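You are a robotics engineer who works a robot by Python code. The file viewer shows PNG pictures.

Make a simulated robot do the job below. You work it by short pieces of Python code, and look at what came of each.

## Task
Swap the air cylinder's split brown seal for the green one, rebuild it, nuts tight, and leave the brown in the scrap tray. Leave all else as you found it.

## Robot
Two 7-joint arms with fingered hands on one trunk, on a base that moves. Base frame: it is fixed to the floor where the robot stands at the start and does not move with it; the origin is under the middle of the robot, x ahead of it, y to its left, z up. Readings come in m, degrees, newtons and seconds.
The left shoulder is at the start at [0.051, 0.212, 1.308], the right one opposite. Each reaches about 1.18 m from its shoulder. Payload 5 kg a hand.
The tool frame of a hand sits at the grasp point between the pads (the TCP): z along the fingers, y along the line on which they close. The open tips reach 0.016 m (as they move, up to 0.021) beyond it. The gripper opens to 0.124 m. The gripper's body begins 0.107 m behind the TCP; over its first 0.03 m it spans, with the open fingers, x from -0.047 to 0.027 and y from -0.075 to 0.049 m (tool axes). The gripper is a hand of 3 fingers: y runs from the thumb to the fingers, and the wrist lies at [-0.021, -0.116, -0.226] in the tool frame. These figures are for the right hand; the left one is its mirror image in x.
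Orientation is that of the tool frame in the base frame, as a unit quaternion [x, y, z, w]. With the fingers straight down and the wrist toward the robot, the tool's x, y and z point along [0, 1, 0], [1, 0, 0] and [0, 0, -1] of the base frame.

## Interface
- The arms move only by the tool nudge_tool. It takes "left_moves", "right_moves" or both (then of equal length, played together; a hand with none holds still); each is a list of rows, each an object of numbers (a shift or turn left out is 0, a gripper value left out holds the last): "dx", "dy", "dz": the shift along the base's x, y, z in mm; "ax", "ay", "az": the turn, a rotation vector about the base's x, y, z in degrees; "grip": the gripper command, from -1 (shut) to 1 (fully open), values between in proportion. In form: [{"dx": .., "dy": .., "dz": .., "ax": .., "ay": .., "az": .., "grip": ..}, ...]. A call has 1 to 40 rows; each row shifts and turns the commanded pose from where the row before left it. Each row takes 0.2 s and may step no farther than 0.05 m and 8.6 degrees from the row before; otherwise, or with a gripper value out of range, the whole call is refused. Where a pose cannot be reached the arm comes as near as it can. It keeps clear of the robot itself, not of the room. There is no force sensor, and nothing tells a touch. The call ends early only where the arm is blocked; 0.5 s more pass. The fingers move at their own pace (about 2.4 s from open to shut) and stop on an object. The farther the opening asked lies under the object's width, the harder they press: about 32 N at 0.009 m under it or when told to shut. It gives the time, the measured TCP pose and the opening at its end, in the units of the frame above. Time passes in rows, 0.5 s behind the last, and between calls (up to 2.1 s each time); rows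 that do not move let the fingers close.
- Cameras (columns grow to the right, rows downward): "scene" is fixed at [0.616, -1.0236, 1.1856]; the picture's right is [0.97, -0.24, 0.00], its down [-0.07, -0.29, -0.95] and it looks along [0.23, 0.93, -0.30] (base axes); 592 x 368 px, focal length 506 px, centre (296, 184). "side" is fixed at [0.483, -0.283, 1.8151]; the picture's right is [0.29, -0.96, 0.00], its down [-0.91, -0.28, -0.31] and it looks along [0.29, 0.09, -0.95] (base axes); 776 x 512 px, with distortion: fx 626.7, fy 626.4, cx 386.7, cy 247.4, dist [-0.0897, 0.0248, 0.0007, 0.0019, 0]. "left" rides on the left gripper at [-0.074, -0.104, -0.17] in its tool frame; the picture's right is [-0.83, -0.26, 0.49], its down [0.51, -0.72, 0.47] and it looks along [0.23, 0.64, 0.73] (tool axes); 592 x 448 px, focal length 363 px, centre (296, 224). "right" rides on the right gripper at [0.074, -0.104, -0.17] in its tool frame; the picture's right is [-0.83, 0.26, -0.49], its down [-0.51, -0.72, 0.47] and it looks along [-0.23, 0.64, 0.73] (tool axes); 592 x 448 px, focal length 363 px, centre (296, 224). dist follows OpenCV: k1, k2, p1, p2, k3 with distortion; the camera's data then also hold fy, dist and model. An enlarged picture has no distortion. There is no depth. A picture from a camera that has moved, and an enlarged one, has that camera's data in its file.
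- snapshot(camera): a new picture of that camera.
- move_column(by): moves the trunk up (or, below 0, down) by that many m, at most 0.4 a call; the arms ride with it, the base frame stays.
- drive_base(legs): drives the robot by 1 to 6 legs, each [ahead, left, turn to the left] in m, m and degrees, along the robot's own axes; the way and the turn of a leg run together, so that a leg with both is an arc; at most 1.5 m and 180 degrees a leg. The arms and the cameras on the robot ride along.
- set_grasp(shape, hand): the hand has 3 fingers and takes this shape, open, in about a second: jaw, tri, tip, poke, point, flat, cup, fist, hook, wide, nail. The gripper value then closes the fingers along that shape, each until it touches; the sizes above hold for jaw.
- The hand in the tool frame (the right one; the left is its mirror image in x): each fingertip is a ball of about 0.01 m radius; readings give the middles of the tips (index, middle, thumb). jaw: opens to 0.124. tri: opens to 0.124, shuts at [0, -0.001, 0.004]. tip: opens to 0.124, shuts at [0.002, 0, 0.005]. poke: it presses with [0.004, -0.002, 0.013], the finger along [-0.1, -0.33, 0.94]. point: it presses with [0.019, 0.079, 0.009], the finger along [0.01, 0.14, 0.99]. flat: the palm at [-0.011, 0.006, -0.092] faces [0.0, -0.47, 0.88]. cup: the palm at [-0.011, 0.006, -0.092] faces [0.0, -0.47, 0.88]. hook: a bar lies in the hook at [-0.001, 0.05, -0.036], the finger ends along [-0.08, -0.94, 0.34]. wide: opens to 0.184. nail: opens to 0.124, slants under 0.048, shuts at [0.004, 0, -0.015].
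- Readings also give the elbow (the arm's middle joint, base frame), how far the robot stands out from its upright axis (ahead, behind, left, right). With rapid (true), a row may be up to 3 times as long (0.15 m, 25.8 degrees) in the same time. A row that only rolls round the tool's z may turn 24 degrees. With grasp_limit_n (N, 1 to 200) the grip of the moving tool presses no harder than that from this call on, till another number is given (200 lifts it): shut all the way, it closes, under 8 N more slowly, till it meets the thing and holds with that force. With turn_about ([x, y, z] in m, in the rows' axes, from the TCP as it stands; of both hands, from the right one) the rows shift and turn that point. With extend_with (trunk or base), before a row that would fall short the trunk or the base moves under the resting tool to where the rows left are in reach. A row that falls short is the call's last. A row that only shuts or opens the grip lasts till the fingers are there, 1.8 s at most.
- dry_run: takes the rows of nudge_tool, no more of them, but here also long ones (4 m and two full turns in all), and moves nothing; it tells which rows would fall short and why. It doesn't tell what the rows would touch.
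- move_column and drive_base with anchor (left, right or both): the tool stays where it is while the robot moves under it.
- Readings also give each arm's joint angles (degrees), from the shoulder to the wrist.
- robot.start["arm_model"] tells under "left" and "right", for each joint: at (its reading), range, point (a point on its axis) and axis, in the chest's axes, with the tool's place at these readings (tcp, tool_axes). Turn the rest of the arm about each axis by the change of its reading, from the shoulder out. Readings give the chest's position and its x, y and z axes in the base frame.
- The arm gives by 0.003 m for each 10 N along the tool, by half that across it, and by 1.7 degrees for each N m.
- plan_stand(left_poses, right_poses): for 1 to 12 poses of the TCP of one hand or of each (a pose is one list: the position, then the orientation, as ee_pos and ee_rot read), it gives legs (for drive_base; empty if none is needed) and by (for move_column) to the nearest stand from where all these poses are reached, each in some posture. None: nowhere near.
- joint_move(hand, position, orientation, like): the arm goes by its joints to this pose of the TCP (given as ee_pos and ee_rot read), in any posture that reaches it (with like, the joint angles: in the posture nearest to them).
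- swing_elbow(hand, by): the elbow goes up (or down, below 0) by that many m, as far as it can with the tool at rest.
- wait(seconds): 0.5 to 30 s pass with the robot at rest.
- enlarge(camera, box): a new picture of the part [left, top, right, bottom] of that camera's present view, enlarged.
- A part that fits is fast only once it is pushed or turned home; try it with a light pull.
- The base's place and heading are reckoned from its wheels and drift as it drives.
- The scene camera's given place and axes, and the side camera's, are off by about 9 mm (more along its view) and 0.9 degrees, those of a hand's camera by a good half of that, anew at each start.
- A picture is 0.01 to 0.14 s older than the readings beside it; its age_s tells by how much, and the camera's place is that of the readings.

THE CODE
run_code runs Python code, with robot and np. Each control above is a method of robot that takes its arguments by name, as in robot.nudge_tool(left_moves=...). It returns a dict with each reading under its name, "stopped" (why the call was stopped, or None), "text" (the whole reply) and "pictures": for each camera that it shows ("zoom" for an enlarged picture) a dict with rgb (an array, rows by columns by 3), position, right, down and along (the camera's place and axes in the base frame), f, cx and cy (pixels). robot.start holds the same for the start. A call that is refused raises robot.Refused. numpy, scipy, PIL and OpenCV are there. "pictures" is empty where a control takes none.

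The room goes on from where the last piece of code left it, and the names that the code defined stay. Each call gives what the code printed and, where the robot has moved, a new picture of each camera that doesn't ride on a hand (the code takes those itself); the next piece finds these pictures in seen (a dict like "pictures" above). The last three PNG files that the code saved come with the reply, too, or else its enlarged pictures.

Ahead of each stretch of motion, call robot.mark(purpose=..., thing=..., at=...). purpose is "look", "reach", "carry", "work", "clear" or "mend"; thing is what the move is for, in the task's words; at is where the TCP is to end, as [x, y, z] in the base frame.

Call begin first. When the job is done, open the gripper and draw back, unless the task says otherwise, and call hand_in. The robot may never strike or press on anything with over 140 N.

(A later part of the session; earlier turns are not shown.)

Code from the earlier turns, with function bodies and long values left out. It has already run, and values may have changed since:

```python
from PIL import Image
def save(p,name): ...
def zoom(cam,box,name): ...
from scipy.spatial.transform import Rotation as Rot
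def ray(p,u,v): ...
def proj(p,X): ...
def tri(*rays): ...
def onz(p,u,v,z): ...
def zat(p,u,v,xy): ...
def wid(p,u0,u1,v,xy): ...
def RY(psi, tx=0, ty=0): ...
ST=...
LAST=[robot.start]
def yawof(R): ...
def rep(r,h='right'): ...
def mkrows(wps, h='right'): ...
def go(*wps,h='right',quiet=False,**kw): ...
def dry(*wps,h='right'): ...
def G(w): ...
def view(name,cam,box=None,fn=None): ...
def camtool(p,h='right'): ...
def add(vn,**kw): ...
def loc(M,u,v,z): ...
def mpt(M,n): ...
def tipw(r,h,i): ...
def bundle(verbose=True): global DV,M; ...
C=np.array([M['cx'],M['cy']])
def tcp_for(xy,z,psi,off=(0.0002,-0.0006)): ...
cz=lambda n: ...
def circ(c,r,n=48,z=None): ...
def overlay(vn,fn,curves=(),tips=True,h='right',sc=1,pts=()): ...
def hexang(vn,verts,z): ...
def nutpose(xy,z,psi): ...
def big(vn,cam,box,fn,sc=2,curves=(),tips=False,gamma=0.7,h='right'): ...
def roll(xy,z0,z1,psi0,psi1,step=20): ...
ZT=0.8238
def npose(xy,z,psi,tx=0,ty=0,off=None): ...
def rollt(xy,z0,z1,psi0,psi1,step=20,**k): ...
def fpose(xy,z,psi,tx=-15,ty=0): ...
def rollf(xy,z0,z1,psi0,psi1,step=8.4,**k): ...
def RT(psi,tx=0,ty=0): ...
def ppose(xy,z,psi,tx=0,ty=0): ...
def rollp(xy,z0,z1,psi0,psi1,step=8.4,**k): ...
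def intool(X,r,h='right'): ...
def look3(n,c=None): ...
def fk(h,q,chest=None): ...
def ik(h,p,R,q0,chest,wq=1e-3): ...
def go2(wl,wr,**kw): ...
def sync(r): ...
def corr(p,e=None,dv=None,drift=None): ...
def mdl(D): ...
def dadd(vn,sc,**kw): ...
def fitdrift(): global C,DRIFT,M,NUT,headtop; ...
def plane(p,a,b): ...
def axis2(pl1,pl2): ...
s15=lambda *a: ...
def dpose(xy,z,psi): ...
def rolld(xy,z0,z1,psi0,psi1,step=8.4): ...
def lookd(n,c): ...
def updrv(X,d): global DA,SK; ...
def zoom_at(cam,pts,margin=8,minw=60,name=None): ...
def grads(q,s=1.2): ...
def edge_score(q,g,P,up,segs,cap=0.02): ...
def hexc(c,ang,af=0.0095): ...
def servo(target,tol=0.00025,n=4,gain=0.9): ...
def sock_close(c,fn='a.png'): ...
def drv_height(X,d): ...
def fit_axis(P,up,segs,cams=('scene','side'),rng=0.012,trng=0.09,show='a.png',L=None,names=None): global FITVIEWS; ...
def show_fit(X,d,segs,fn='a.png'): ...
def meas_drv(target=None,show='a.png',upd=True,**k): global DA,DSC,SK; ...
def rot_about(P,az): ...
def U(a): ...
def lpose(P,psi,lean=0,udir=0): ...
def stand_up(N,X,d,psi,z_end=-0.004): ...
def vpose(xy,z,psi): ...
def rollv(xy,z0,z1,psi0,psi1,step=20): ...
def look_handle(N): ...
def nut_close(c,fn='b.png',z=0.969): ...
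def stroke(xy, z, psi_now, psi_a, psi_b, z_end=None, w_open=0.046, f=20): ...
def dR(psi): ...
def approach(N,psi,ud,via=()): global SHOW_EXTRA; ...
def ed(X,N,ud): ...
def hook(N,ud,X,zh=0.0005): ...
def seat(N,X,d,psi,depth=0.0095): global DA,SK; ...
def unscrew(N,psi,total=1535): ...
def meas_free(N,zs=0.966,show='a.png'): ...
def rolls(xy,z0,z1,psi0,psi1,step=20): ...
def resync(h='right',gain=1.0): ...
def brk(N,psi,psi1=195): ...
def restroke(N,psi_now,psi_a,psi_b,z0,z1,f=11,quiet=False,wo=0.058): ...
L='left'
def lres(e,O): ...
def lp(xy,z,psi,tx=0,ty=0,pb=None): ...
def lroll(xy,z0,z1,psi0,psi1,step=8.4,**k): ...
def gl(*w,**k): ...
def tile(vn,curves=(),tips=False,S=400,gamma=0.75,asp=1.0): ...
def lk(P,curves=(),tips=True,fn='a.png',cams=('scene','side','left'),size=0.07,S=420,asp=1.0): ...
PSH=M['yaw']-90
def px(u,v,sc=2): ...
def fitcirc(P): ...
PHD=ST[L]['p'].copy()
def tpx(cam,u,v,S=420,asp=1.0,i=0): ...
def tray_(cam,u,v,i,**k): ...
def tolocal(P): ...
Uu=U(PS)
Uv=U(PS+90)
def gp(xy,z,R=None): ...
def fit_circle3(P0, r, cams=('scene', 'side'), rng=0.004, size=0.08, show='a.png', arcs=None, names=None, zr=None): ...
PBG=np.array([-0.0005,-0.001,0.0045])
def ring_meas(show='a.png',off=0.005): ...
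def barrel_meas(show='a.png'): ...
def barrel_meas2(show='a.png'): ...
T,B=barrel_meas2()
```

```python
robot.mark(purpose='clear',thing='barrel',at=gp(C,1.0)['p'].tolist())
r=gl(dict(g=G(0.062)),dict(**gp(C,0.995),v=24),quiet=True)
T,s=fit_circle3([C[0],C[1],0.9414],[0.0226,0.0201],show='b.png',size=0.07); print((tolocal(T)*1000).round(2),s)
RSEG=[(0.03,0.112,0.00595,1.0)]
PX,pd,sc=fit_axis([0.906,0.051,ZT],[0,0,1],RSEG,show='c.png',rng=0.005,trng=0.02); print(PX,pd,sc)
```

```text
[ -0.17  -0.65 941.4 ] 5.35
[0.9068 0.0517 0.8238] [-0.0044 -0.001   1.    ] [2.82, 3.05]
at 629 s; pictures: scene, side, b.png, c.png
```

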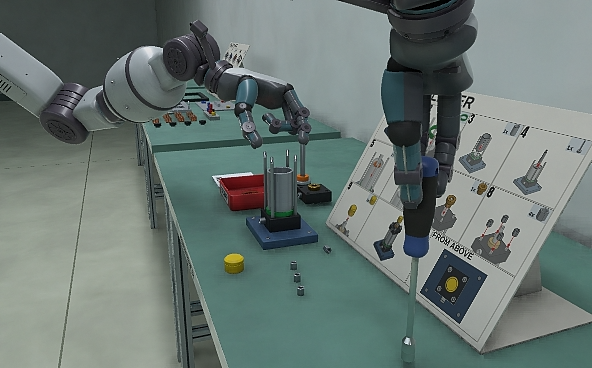

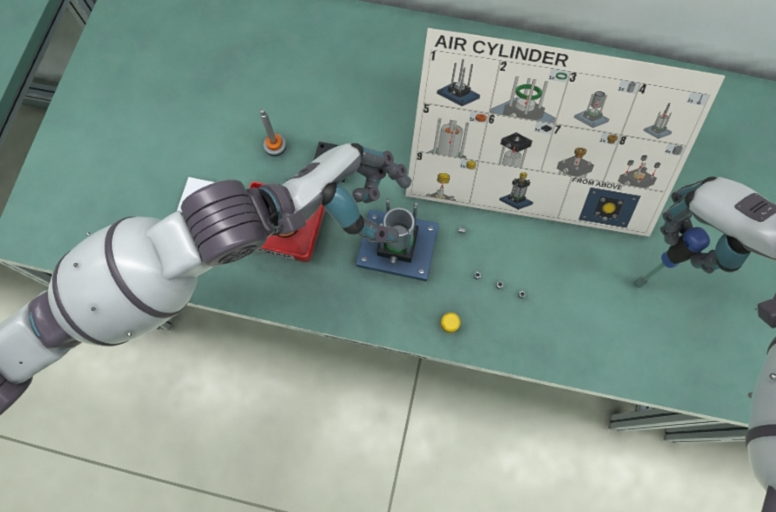

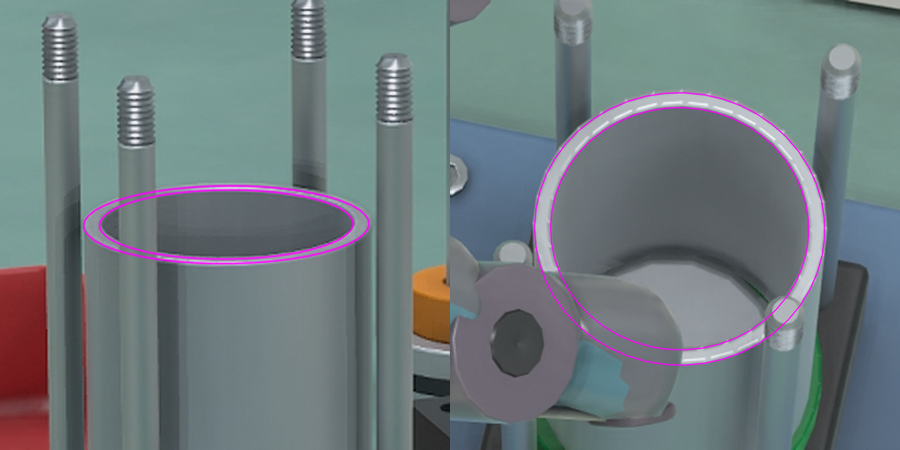

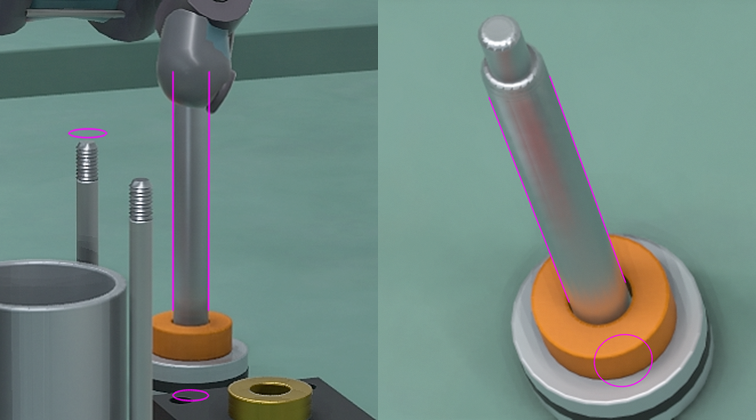

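```python
PR2=np.array([0.9068,0.0542,0.9372])
robot.mark(purpose='reach',thing='piston rod',at=PR2.tolist())
r=gl(dict(p=[0.83,-0.11,1.015],R=RT(-30,0,-30),g=1),dict(p=PR2+[0,0,0.055],R=RY(PSH)),quiet=True)
r=robot.set_grasp(shape='tri',hand='left'); ST[L]['g']=1
r=gl(dict(p=PR2+[0,0,0.02],g=G(0.032),n=8),dict(p=PR2,n=3))
lk(PR2,[],tips=True,size=0.09)
```

```text
t=635.5 pos=[0.9075 0.0555 0.9375] err_mm=[0.7 1.3 0.3] yaw=-85.1 roterr=[-0.01  0.23 -0.12] w=0.0324 stopped=None
   tips [[-12.2, 26.0, 5.0], [12.1, 26.5, 4.0], [0.5, -27.5, 4.1]]
at 635 s; pictures: scene, side, a.png
```

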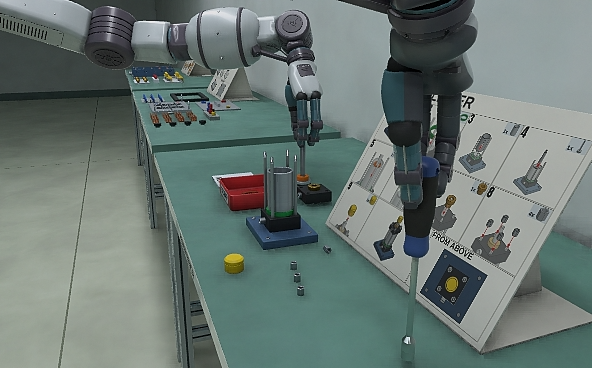

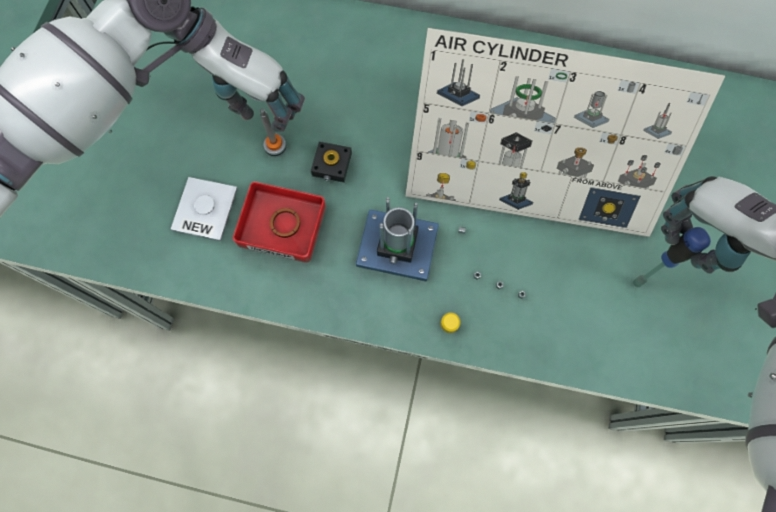

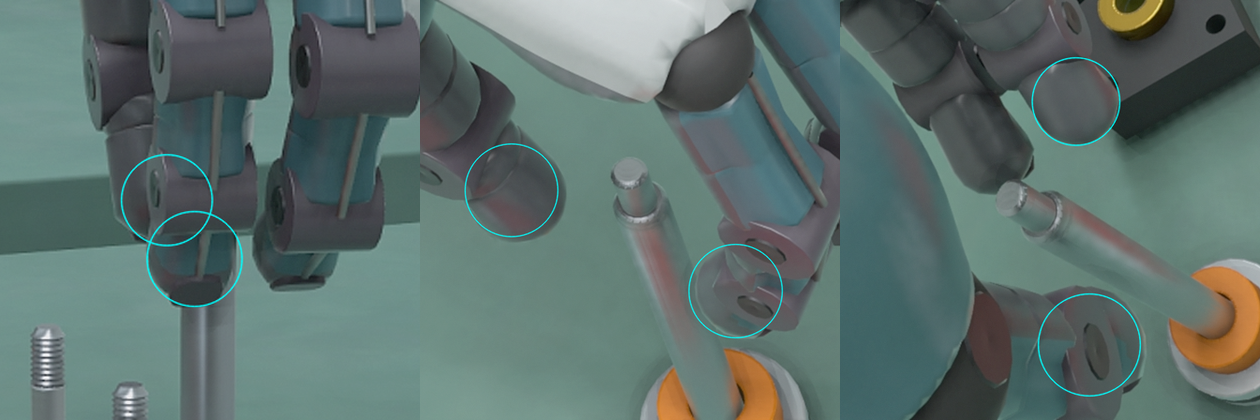

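```python
robot.mark(purpose='carry',thing='piston with its bumper',at=[C[0],C[1],0.9905])
r=gl(dict(g=-1),dict(d=[0,0,0.004]),dict(d=[0,0,0.03],n=2),grasp_limit_n=10)
lk(PR2-[0,0,0.03],[],tips=False,size=0.17)
```

```text
t=638.0 pos=[0.9073 0.0535 0.9698] err_mm=[ 0.5 -0.7 -1.4] yaw=-85.2 roterr=[-0.01  0.23 -0.23] w=0.0005 stopped=None
   tips [[-11.8, 6.5, 5.2], [12.2, 7.8, 5.0], [-0.7, -11.6, 3.3]]
at 638 s; pictures: scene, side, a.png
```

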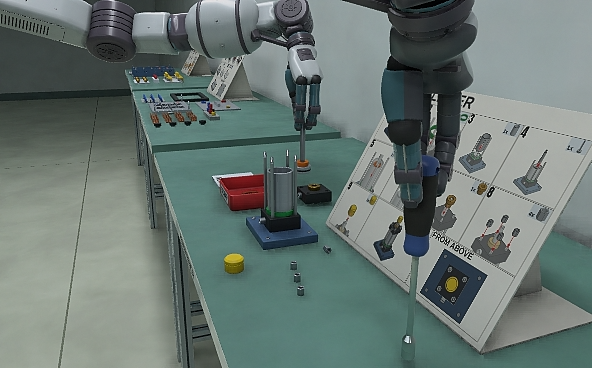

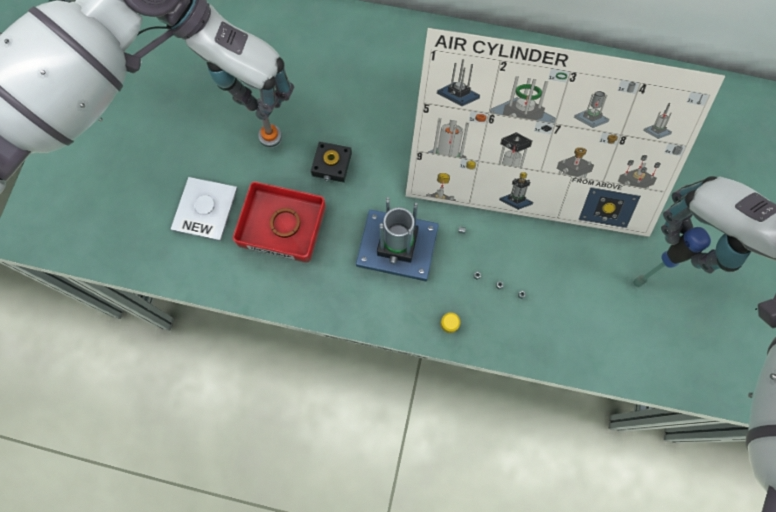

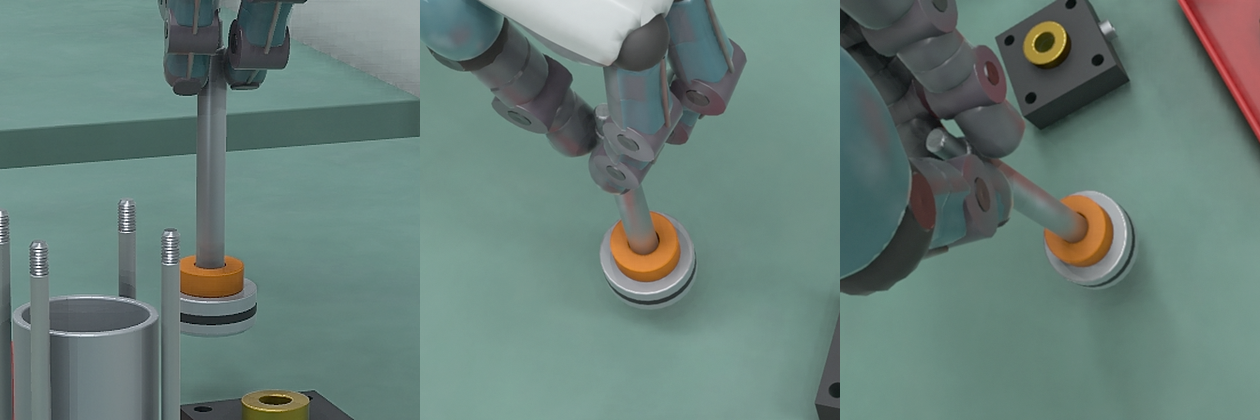

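```python
r=gl(dict(p=[0.885,0.01,1.06],v=28),dict(p=[0.815,-0.16,1.105],v=30),dict(p=[C[0],C[1]+0.001,1.10],n=3),dict(p=[C[0],C[1]+0.001,1.064],n=3))
def piston_meas(show='a.png'):
    p=ST[L]['p']; X,d,sc=fit_axis(p-[0,0,0.1134],[0,0,1],[(0.032,0.085,0.00595,1.0),(0.003,0.015,0.0195,0.7)],show=None,rng=0.008,trng=0.07)
    Tb,s=fit_circle3(X+d*0.0263,[0.0139],show=None,size=0.06,rng=0.003)
    Bp=Tb-d*0.0263
    print('bottom',(tolocal(X)*1000).round(2),(tolocal(Bp)*1000).round(2),'lean',np.degrees([d@Uu,d@Uv]).round(2),sc,s)
    vs=[zoom_at(cam,[Bp-[0,0,0.015],Bp+[0,0,0.04]],margin=14,name='k_'+cam) for cam in('scene','side')]
    Image.fromarray(np.hstack([tile(v,[circ(Tb,0.0139),circ(Bp+d*0.0158,0.0195)],S=500) for v in vs])).save(show)
    return Bp,d
Bp,d=piston_meas()
```

```text
t=641.8 pos=[ 0.796  -0.2051  1.0623] err_mm=[-0.8365  0.6213 -1.7   ] yaw=-85.0 roterr=[ 0.11  0.01 -0.  ] w=0.0008 stopped=None
   tips [[-11.8, 6.5, 5.2], [12.2, 7.8, 5.0], [-0.7, -11.6, 3.3]]
bottom [  1.32   4.4  950.6 ] [  1.57   4.38 946.93] lean [-0.17 -2.08] [4.86, 4.73] 2.51
at 642 s; pictures: scene, side, a.png
```

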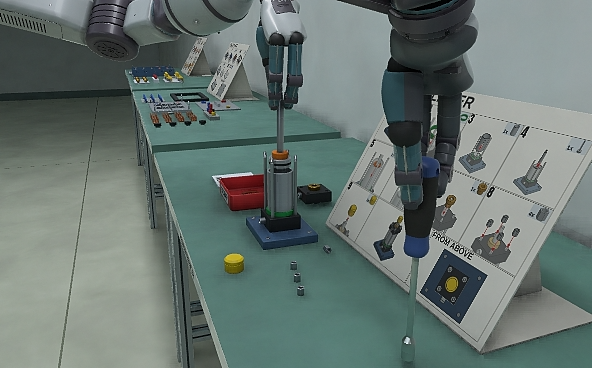

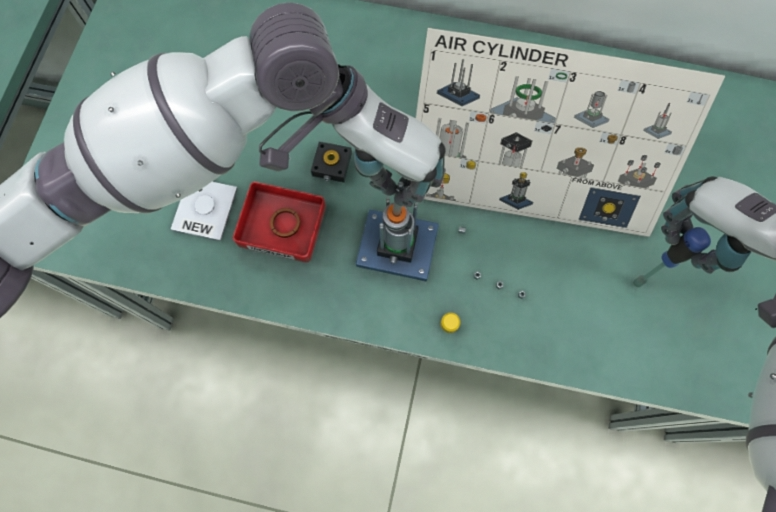

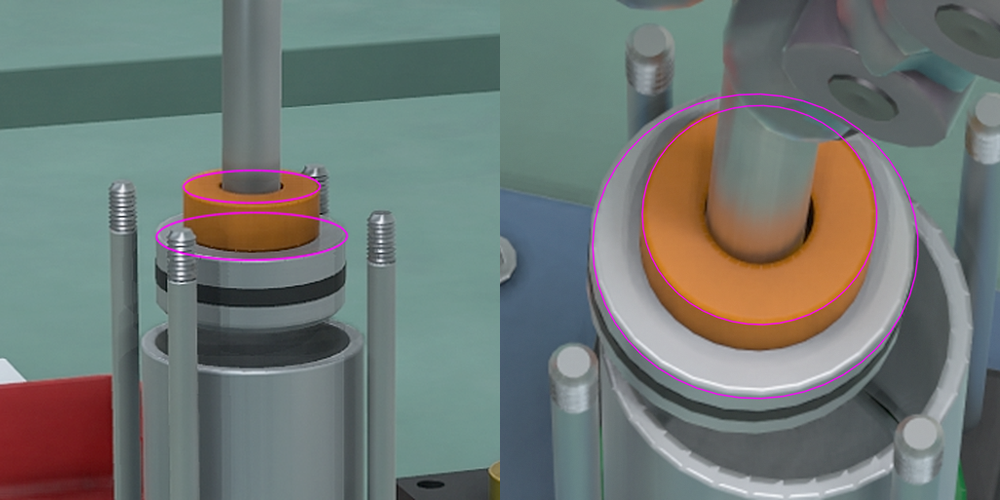

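```python
def move_held(P,d,Pt,h='left'):
    # rigid move that takes the held point P (axis d) to Pt (axis upright)
    v=np.cross(d,[0,0,1]); s=np.linalg.norm(v); Q=Rot.from_rotvec(v/s*np.arcsin(s)) if s>1e-9 else Rot.identity()
    return dict(p=np.array(Pt)+Q.apply(ST[h]['p']-P),R=Q*ST[h]['R'])
CB=loc(M,-0.00017,-0.0006,0.9414)
r=gl(dict(**move_held(Bp,d,CB+[0,0,0.003]),n=3),quiet=True); Bp,d=piston_meas()
```

```text
bottom [  0.07  -1.92 948.12] [ -0.38  -2.3  945.03] lean [-0.06  0.57] [4.7, 3.99] 2.61
at 643 s; pictures: scene, side, a.png
```

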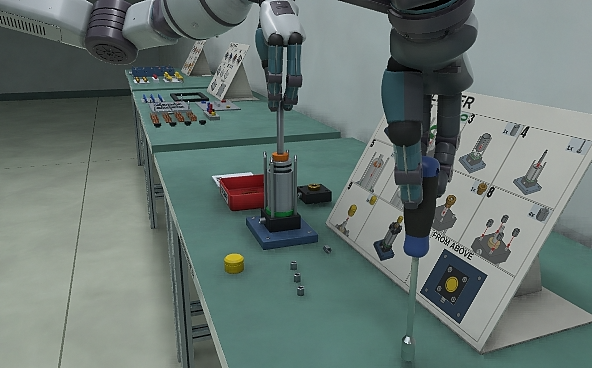

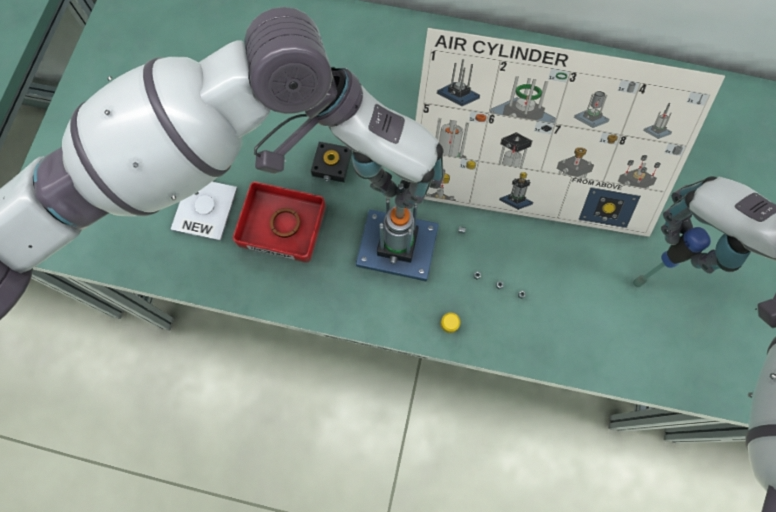

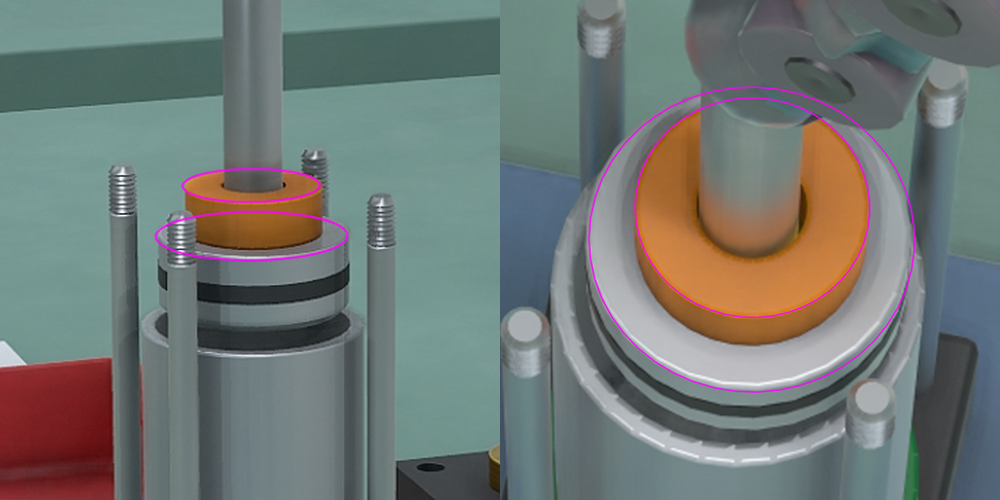

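```python
r=gl(dict(d=Uv*0.0011-Uu*0.0002+[0,0,-0.002]),dict(d=[0,0,-0.016],n=5))
lk(CB+[0,0,0.01],[],tips=False,size=0.10,S=450)
```

```text
t=644.3 pos=[ 0.7964 -0.2051  1.0427] err_mm=[ 1.1713  0.3985 -0.8165] yaw=-85.0 roterr=[ 0.01  0.15 -0.  ] w=0.0008 stopped=None
   tips [[-11.8, 6.5, 5.2], [12.2, 7.8, 5.0], [-0.7, -11.6, 3.3]]
at 644 s; pictures: scene, side, a.png
```

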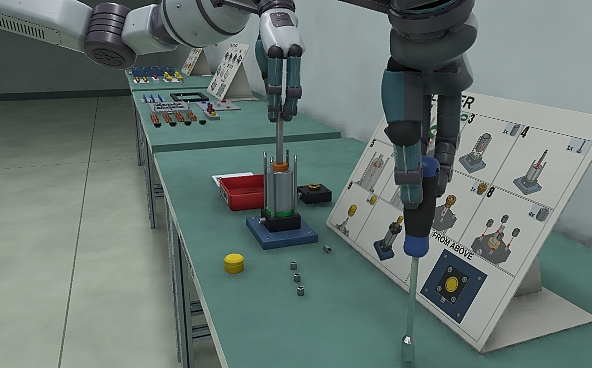

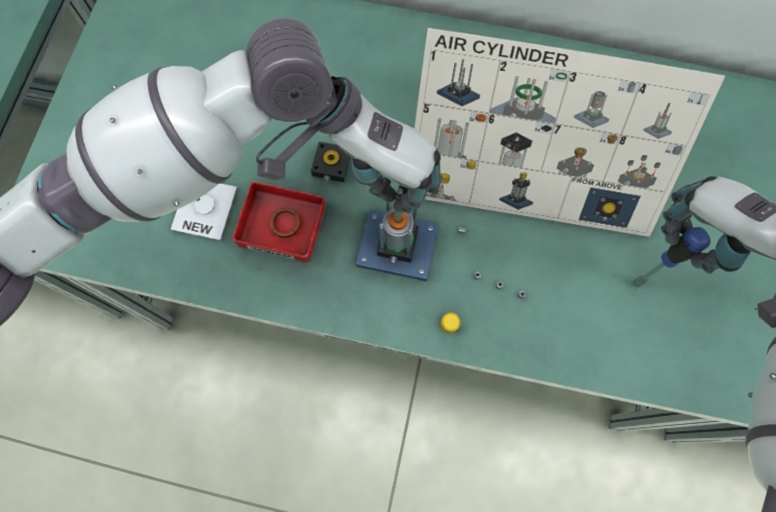

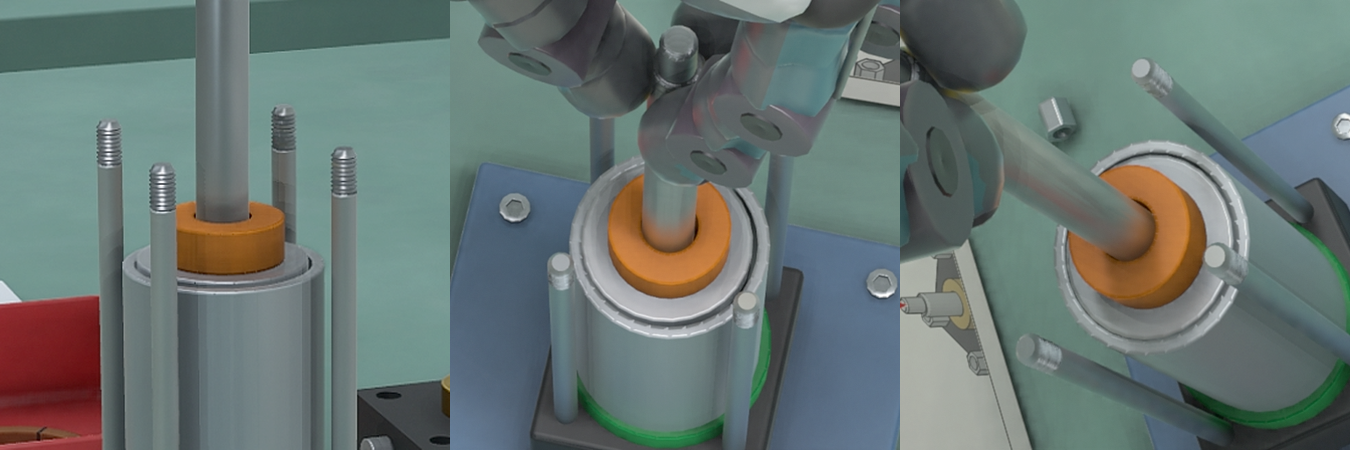

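```python
r=gl(dict(d=[0,0,-0.044],n=4),dict(d=[0,0,-0.0062],n=2),dict(g=G(0.036)))
robot.mark(purpose='reach',thing='head',at=PHD.tolist())
r=gl(dict(d=[0,0,0.04],n=2),dict(p=[0.84,-0.14,1.025],R=RY(PSH),g=G(0.074)),dict(p=PHD+[0,0.003,0.07]),dict(p=PHD+[0,0.002,0.035],n=2))
X,d,sc=fit_axis([C[0],C[1],0.945],[0,0,1],[(0.0,0.046,0.00595,1.0)],show='b.png',rng=0.004,trng=0.03); print(tolocal(X)*1000,tolocal(X+d*0.05)*1000,sc)
big('h3','scene',[235,130,335,192],'c.png',sc=2,gamma=0.7)
lk(PHD,[],tips=False,size=0.12)
```

```text
t=646.4 pos=[ 0.7956 -0.205   0.9925] err_mm=[ 0.3713  0.4985 -0.8165] yaw=-85.0 roterr=[ 0.01  0.15 -0.  ] w=0.0351 stopped=None
   tips [[-12.6, 28.0, 4.9], [11.8, 28.0, 4.0], [0.1, -29.2, 3.8]]
t=649.3 pos=[ 0.905  -0.0532  0.8817] err_mm=[ 0.  -0.2 -0.7] yaw=-85.1 roterr=[-0.01  0.11 -0.12] w=0.0707 stopped=None
   tips [[-11.2, 45.8, 5.3], [11.6, 46.9, 4.5], [1.1, -47.2, 4.4]]
[  0.2458   0.4502 945.    ] [  0.2795   0.5578 994.9999] [2.89, 2.7]
at 649 s; pictures: scene, side, b.png, c.png, a.png
```

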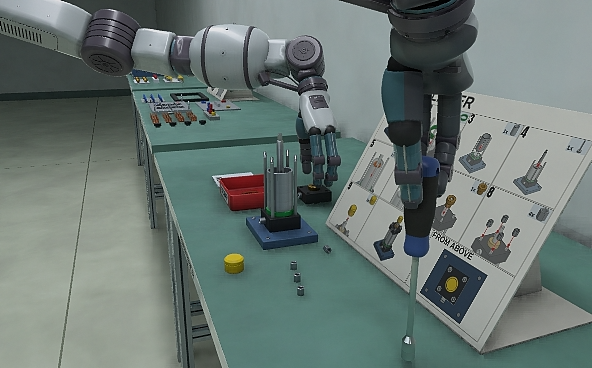

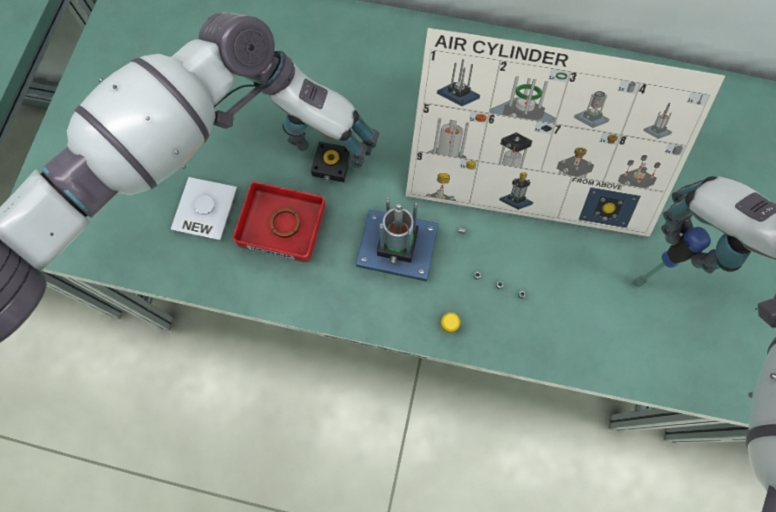

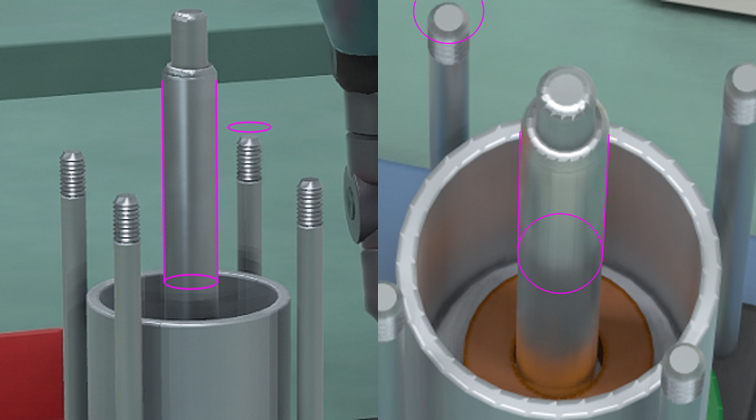

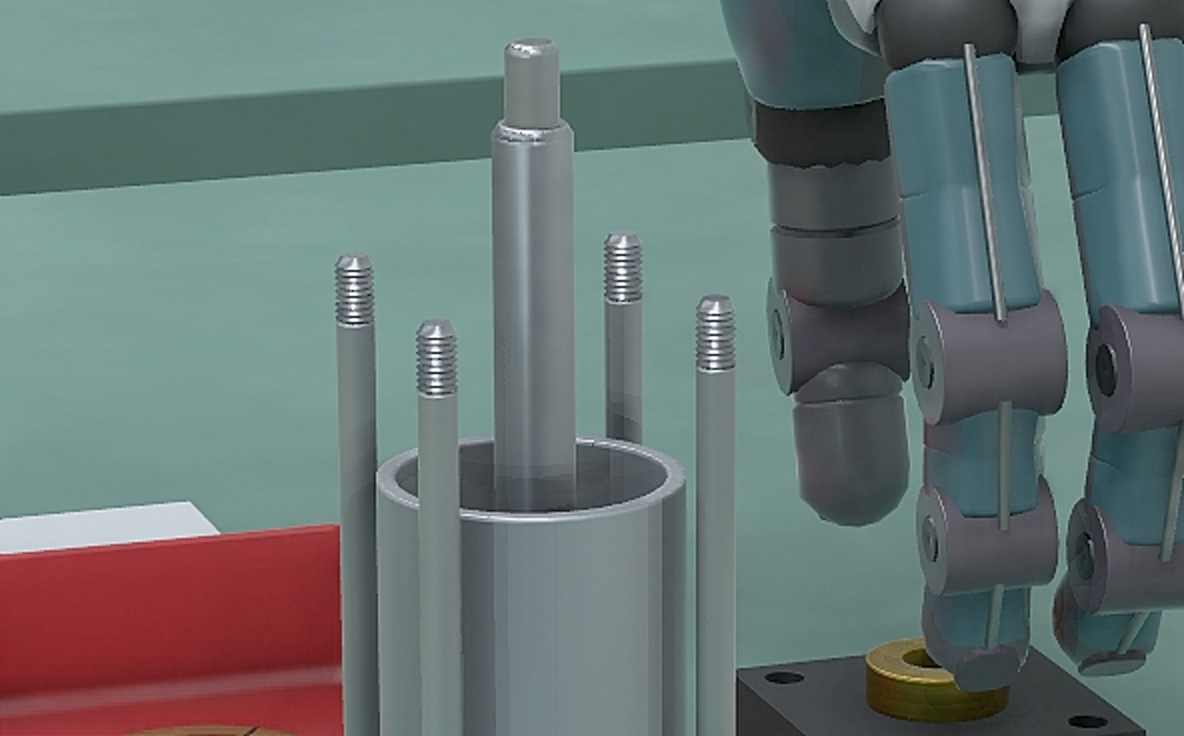

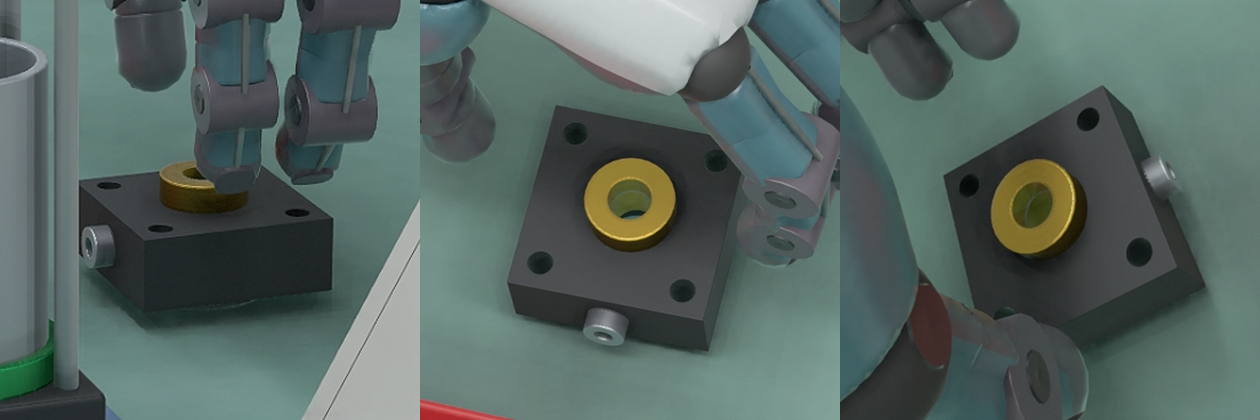

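```python
r=gl(dict(p=PHD+[0,0.0005,0.008],n=2),dict(p=PHD+[0,0.0005,0.0005]),dict(g=-1),grasp_limit_n=14)
robot.mark(purpose='carry',thing='head with its bushing',at=[C[0],C[1],0.9585])
r=gl(dict(d=[0,0,0.004]),dict(d=[0,0,0.035],n=2),dict(p=[0.885,-0.08,0.98],v=30),dict(p=[0.83,-0.155,1.045],v=28),dict(p=[C[0]+0.001,C[1],1.045],n=3),dict(p=[C[0]+0.001,C[1],1.036],n=2))
big('h1','scene',[235,90,325,146],'a.png',sc=2,gamma=0.65)
big('h2','side',[360,180,440,233],'b.png',sc=2,gamma=0.7)
```

```text
t=651.7 pos=[ 0.9041 -0.0558  0.8451] err_mm=[-0.9 -1.3 -2.8] yaw=-85.1 roterr=[-0.01  0.11 -0.12] w=0.0529 stopped=None
   tips [[-12.1, 35.8, 4.5], [12.8, 35.8, 4.9], [-0.3, -36.8, 2.5]]
t=655.6 pos=[ 0.7974 -0.2072  1.0337] err_mm=[-0.4365 -0.4787 -2.3   ] yaw=-85.1 roterr=[-0.11 -0.12 -0.12] w=0.0507 stopped=None
   tips [[-12.1, 35.8, 4.5], [12.7, 36.5, 5.3], [0.4, -38.4, 3.7]]
at 656 s; pictures: scene, side, a.png, b.png
```

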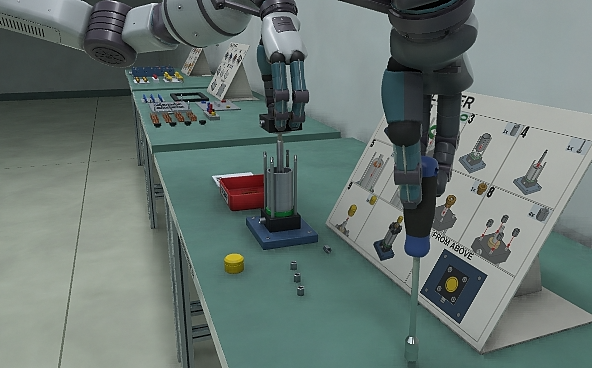

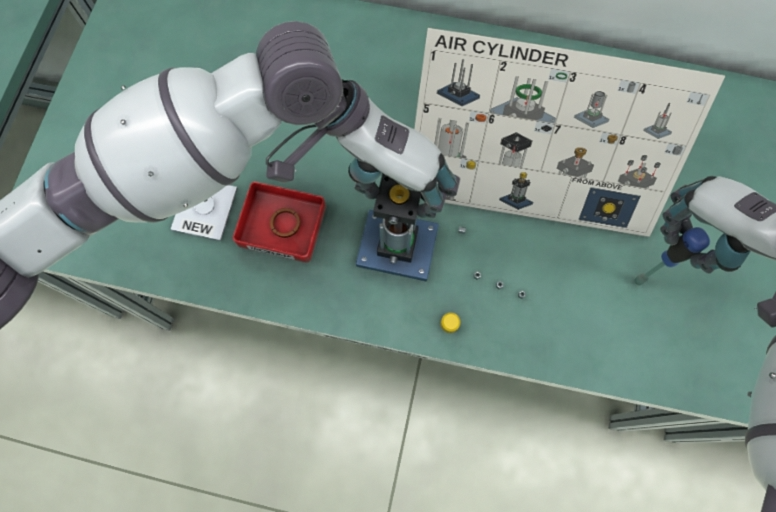

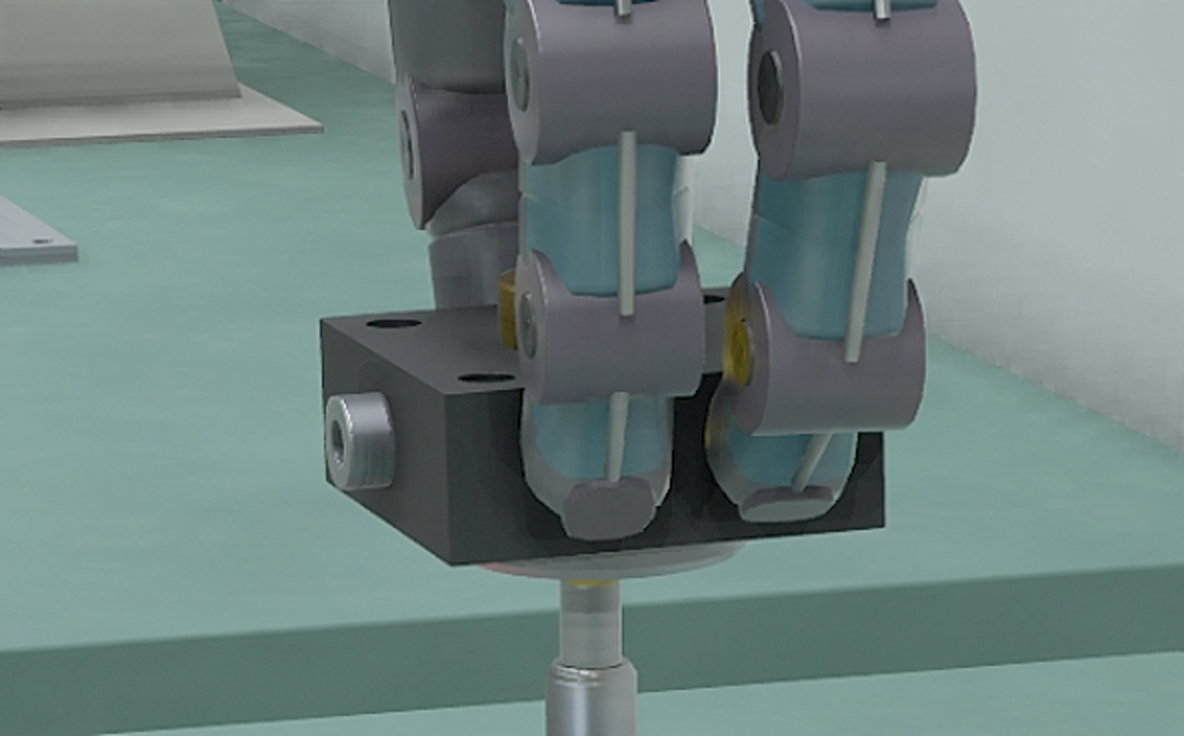

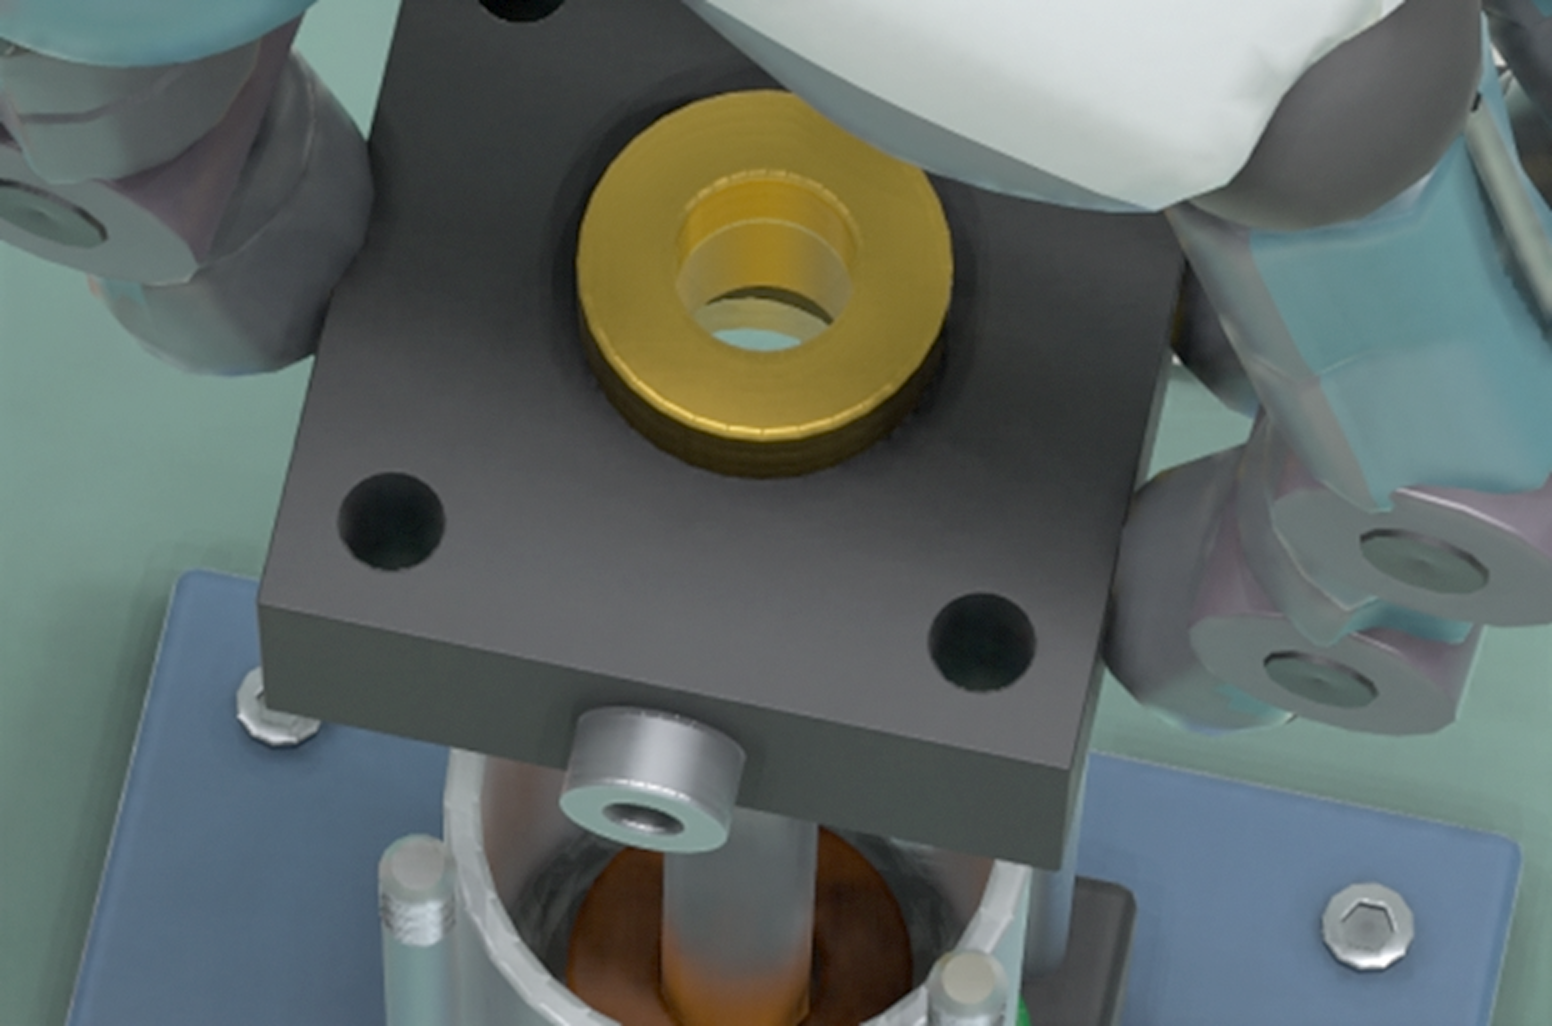

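```python
np.set_printoptions(precision=4,suppress=True)
pk={'FRt':((443,393),(1068,769)),'FLt':((321,320),(259,601)),'FRb':((450,566),(1060,871)),'FLb':((326,482),(265,708)),'port':((337,440),(645,818)),'hFL':((393,323),(391,521)),'hFR':((486,378),(982,641))}
HP={}
for k,(a,b) in pk.items():
    X,e=tri(ray(cz('h1'),*px(*a)),ray(cz('h2'),*px(*b))); HP[k]=X; print(k,(tolocal(X)*1000).round(1),e)
print(M, ST[L]['p'], ST[L]['R'].as_matrix().round(3))
big('h1','scene',[235,90,325,146],'a.png',sc=2,h='left'); big('h2','side',[360,180,440,233],'b.png',sc=2,h='left')
```

```text
FRt [ -27.1  -26.9 1035.8] [0.0, 0.0]
FLt [ -27.    30.3 1035.8] [0.1, 0.1]
FRb [ -26.6  -27.1 1014.2] [0.0, 0.0]
FLb [ -26.7   30.4 1014.3] [0.0, 0.0]
port [ -33.     1.5 1025.3] [0.0, 0.0]
hFL [ -19.4   22.6 1036.2] [0.0, 0.0]
hFR [ -19.2  -19.2 1036. ] [0.0, 0.0]
{'cx': np.float64(0.7968365340662557), 'cy': np.float64(-0.2067213350473238), 'yaw': np.float64(5.04569548545635), 'su': np.float64(0.03782999208377041), 'sv': np.float64(0.047768125332722476), 'zs': np.float64(0.8391828903898235), 'a': np.float64(0.020930622931577037), 'zn': np.float64(0.9742716032168782), 'h': np.float64(0.02852535549625601), 'zh': np.float64(0.9632102799985898), 'zg': np.float64(0.941879662385337), 'pl': np.float64(0.0384871554127776), 'zpl': np.float64(0.8514228964752517), 'pu': np.float64(0.03486564063241624), 'zpu': np.float64(0.952706334439183), 'zk': np.float64(1.0129598425385693)} [ 0.7978 -0.2067  1.036 ] [[ 0.996  0.088  0.   ]
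 [ 0.088 -0.996  0.   ]
 [ 0.     0.    -1.   ]]
at 656 s; pictures: a.png, b.png
```

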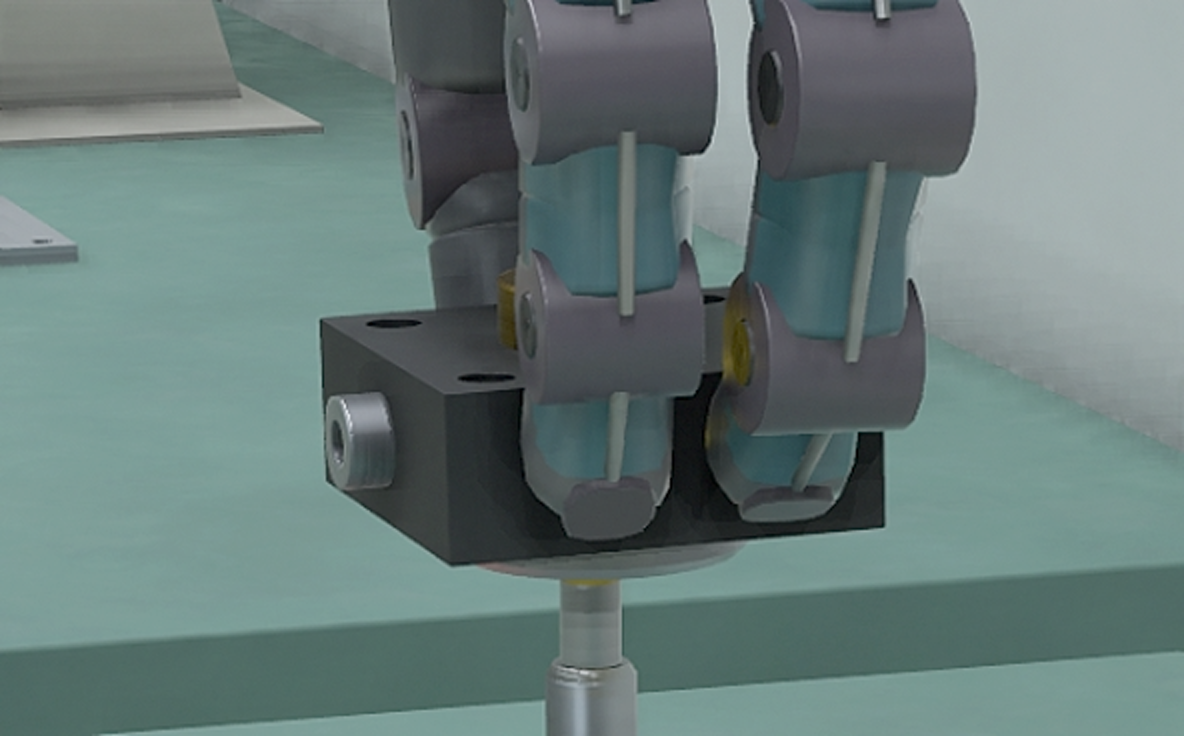

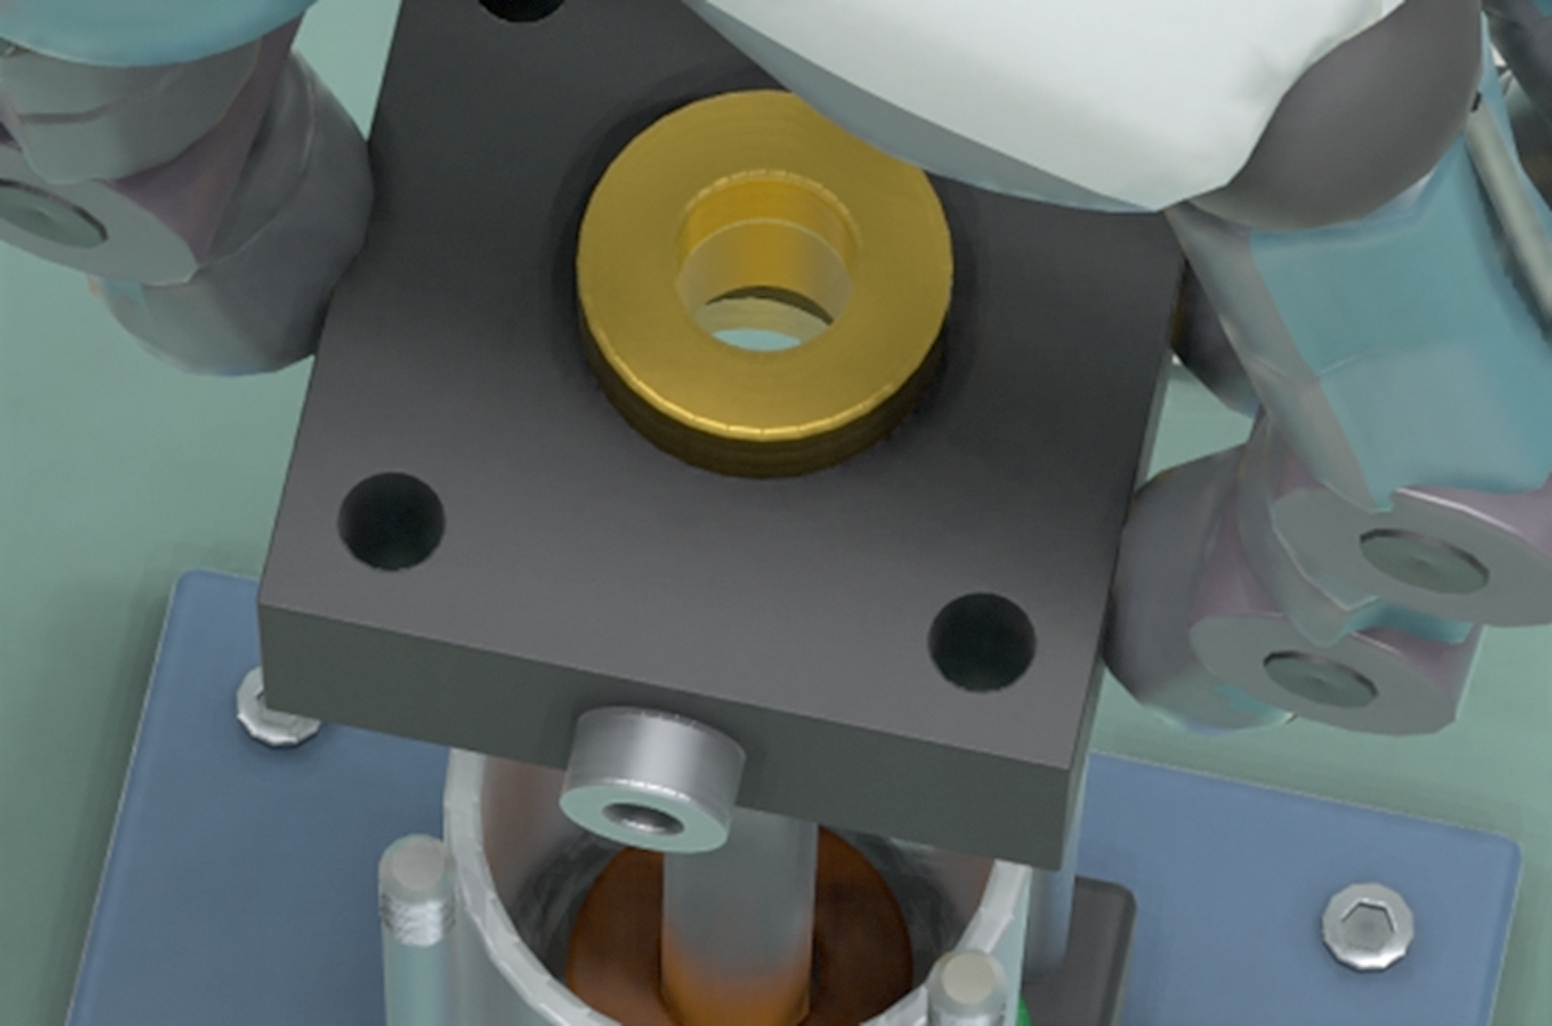

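```python
from scipy.optimize import least_squares
hh=M['h']+0.0001; aa=M['a']; th=0.0214
HM={'FRt':[-hh,-hh,0],'FLt':[-hh,hh,0],'FRb':[-hh,-hh,-th],'FLb':[-hh,hh,-th],'BRb':[hh,-hh,-th],'BRt':[hh,-hh,0],'BLt':[hh,hh,0],'hFL':[-aa,aa,0],'hFR':[-aa,-aa,0],'hBL':[aa,aa,0],'hBR':[aa,-aa,0],'bush':[0,0,0.007]}
def fit_head(obs,P0):
    def res(x):
        R=Rot.from_rotvec(x[3:],degrees=True)*Rot.from_euler('z',M['yaw'],degrees=True); out=[]
        for vn,k,uv in obs:
            o,d=ray(cz(vn),*px(*uv)); X=x[:3]+R.apply(HM[k]); out+=list(np.cross(X-o,d)*1000)
        return out
    s=least_squares(res,np.r_[P0,0,0,0],x_scale=[1e-3]*3+[1]*3); r=np.linalg.norm(np.reshape(s.fun,(-1,3)),axis=1)
    print('head top',(tolocal(s.x[:3])*1000).round(2),'rot',s.x[3:].round(2),'res',r.round(2)); return s.x[:3],Rot.from_rotvec(s.x[3:],degrees=True)
obs=[('h1',k,v[0]) for k,v in pk.items() if k!='port']+[('h2',k,v[1]) for k,v in pk.items() if k!='port']+[('h1','BRb',(885,527)),('h2','bush',(765,263))]
PH,QH=fit_head(obs,[C[0],C[1],1.036])
print(LAST[0]['left_ee_pos'],ST[L]['p'])
```

```text
head top [   1.64    1.48 1036.36] rot [ 0.22 -0.99 -0.08] res [0.15 0.16 0.21 0.32 0.26 0.07 0.2  0.08 0.12 0.24 0.15 0.23 0.24 0.93]
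[0.7974, -0.2072, 1.0337] [ 0.7978 -0.2067  1.036 ]
at 656 s; pictures: none, as the robot has not moved
```

```python
robot.mark(purpose='carry',thing='head',at=[float(C[0]),float(C[1]),0.962])
def l2w(u,v,z): return np.r_[C[:2]+U(M['yaw'])[:2]*u/1000+U(M['yaw']+90)[:2]*v/1000,z]
w=move_held(PH,QH.apply([0,0,1]),l2w(0.1,0.2,1.031))
gl(dict(**w,n=2),dict(d=[0,0,-0.010],n=2))
big('h1','scene',[235,96,325,152],'a.png',sc=2,h='left'); big('h2','side',[360,182,440,235],'b.png',sc=2,h='left')
```

```text
t=656.8 pos=[ 0.7955 -0.2081  1.0179] err_mm=[-0.912   0.0322 -2.7581] yaw=-85.0 roterr=[-0.05 -0.09 -0.  ] w=0.0507 stopped=None
   tips [[-12.1, 35.8, 4.5], [12.7, 36.5, 5.3], [0.4, -38.4, 3.7]]
at 657 s; pictures: scene, side, a.png, b.png
```

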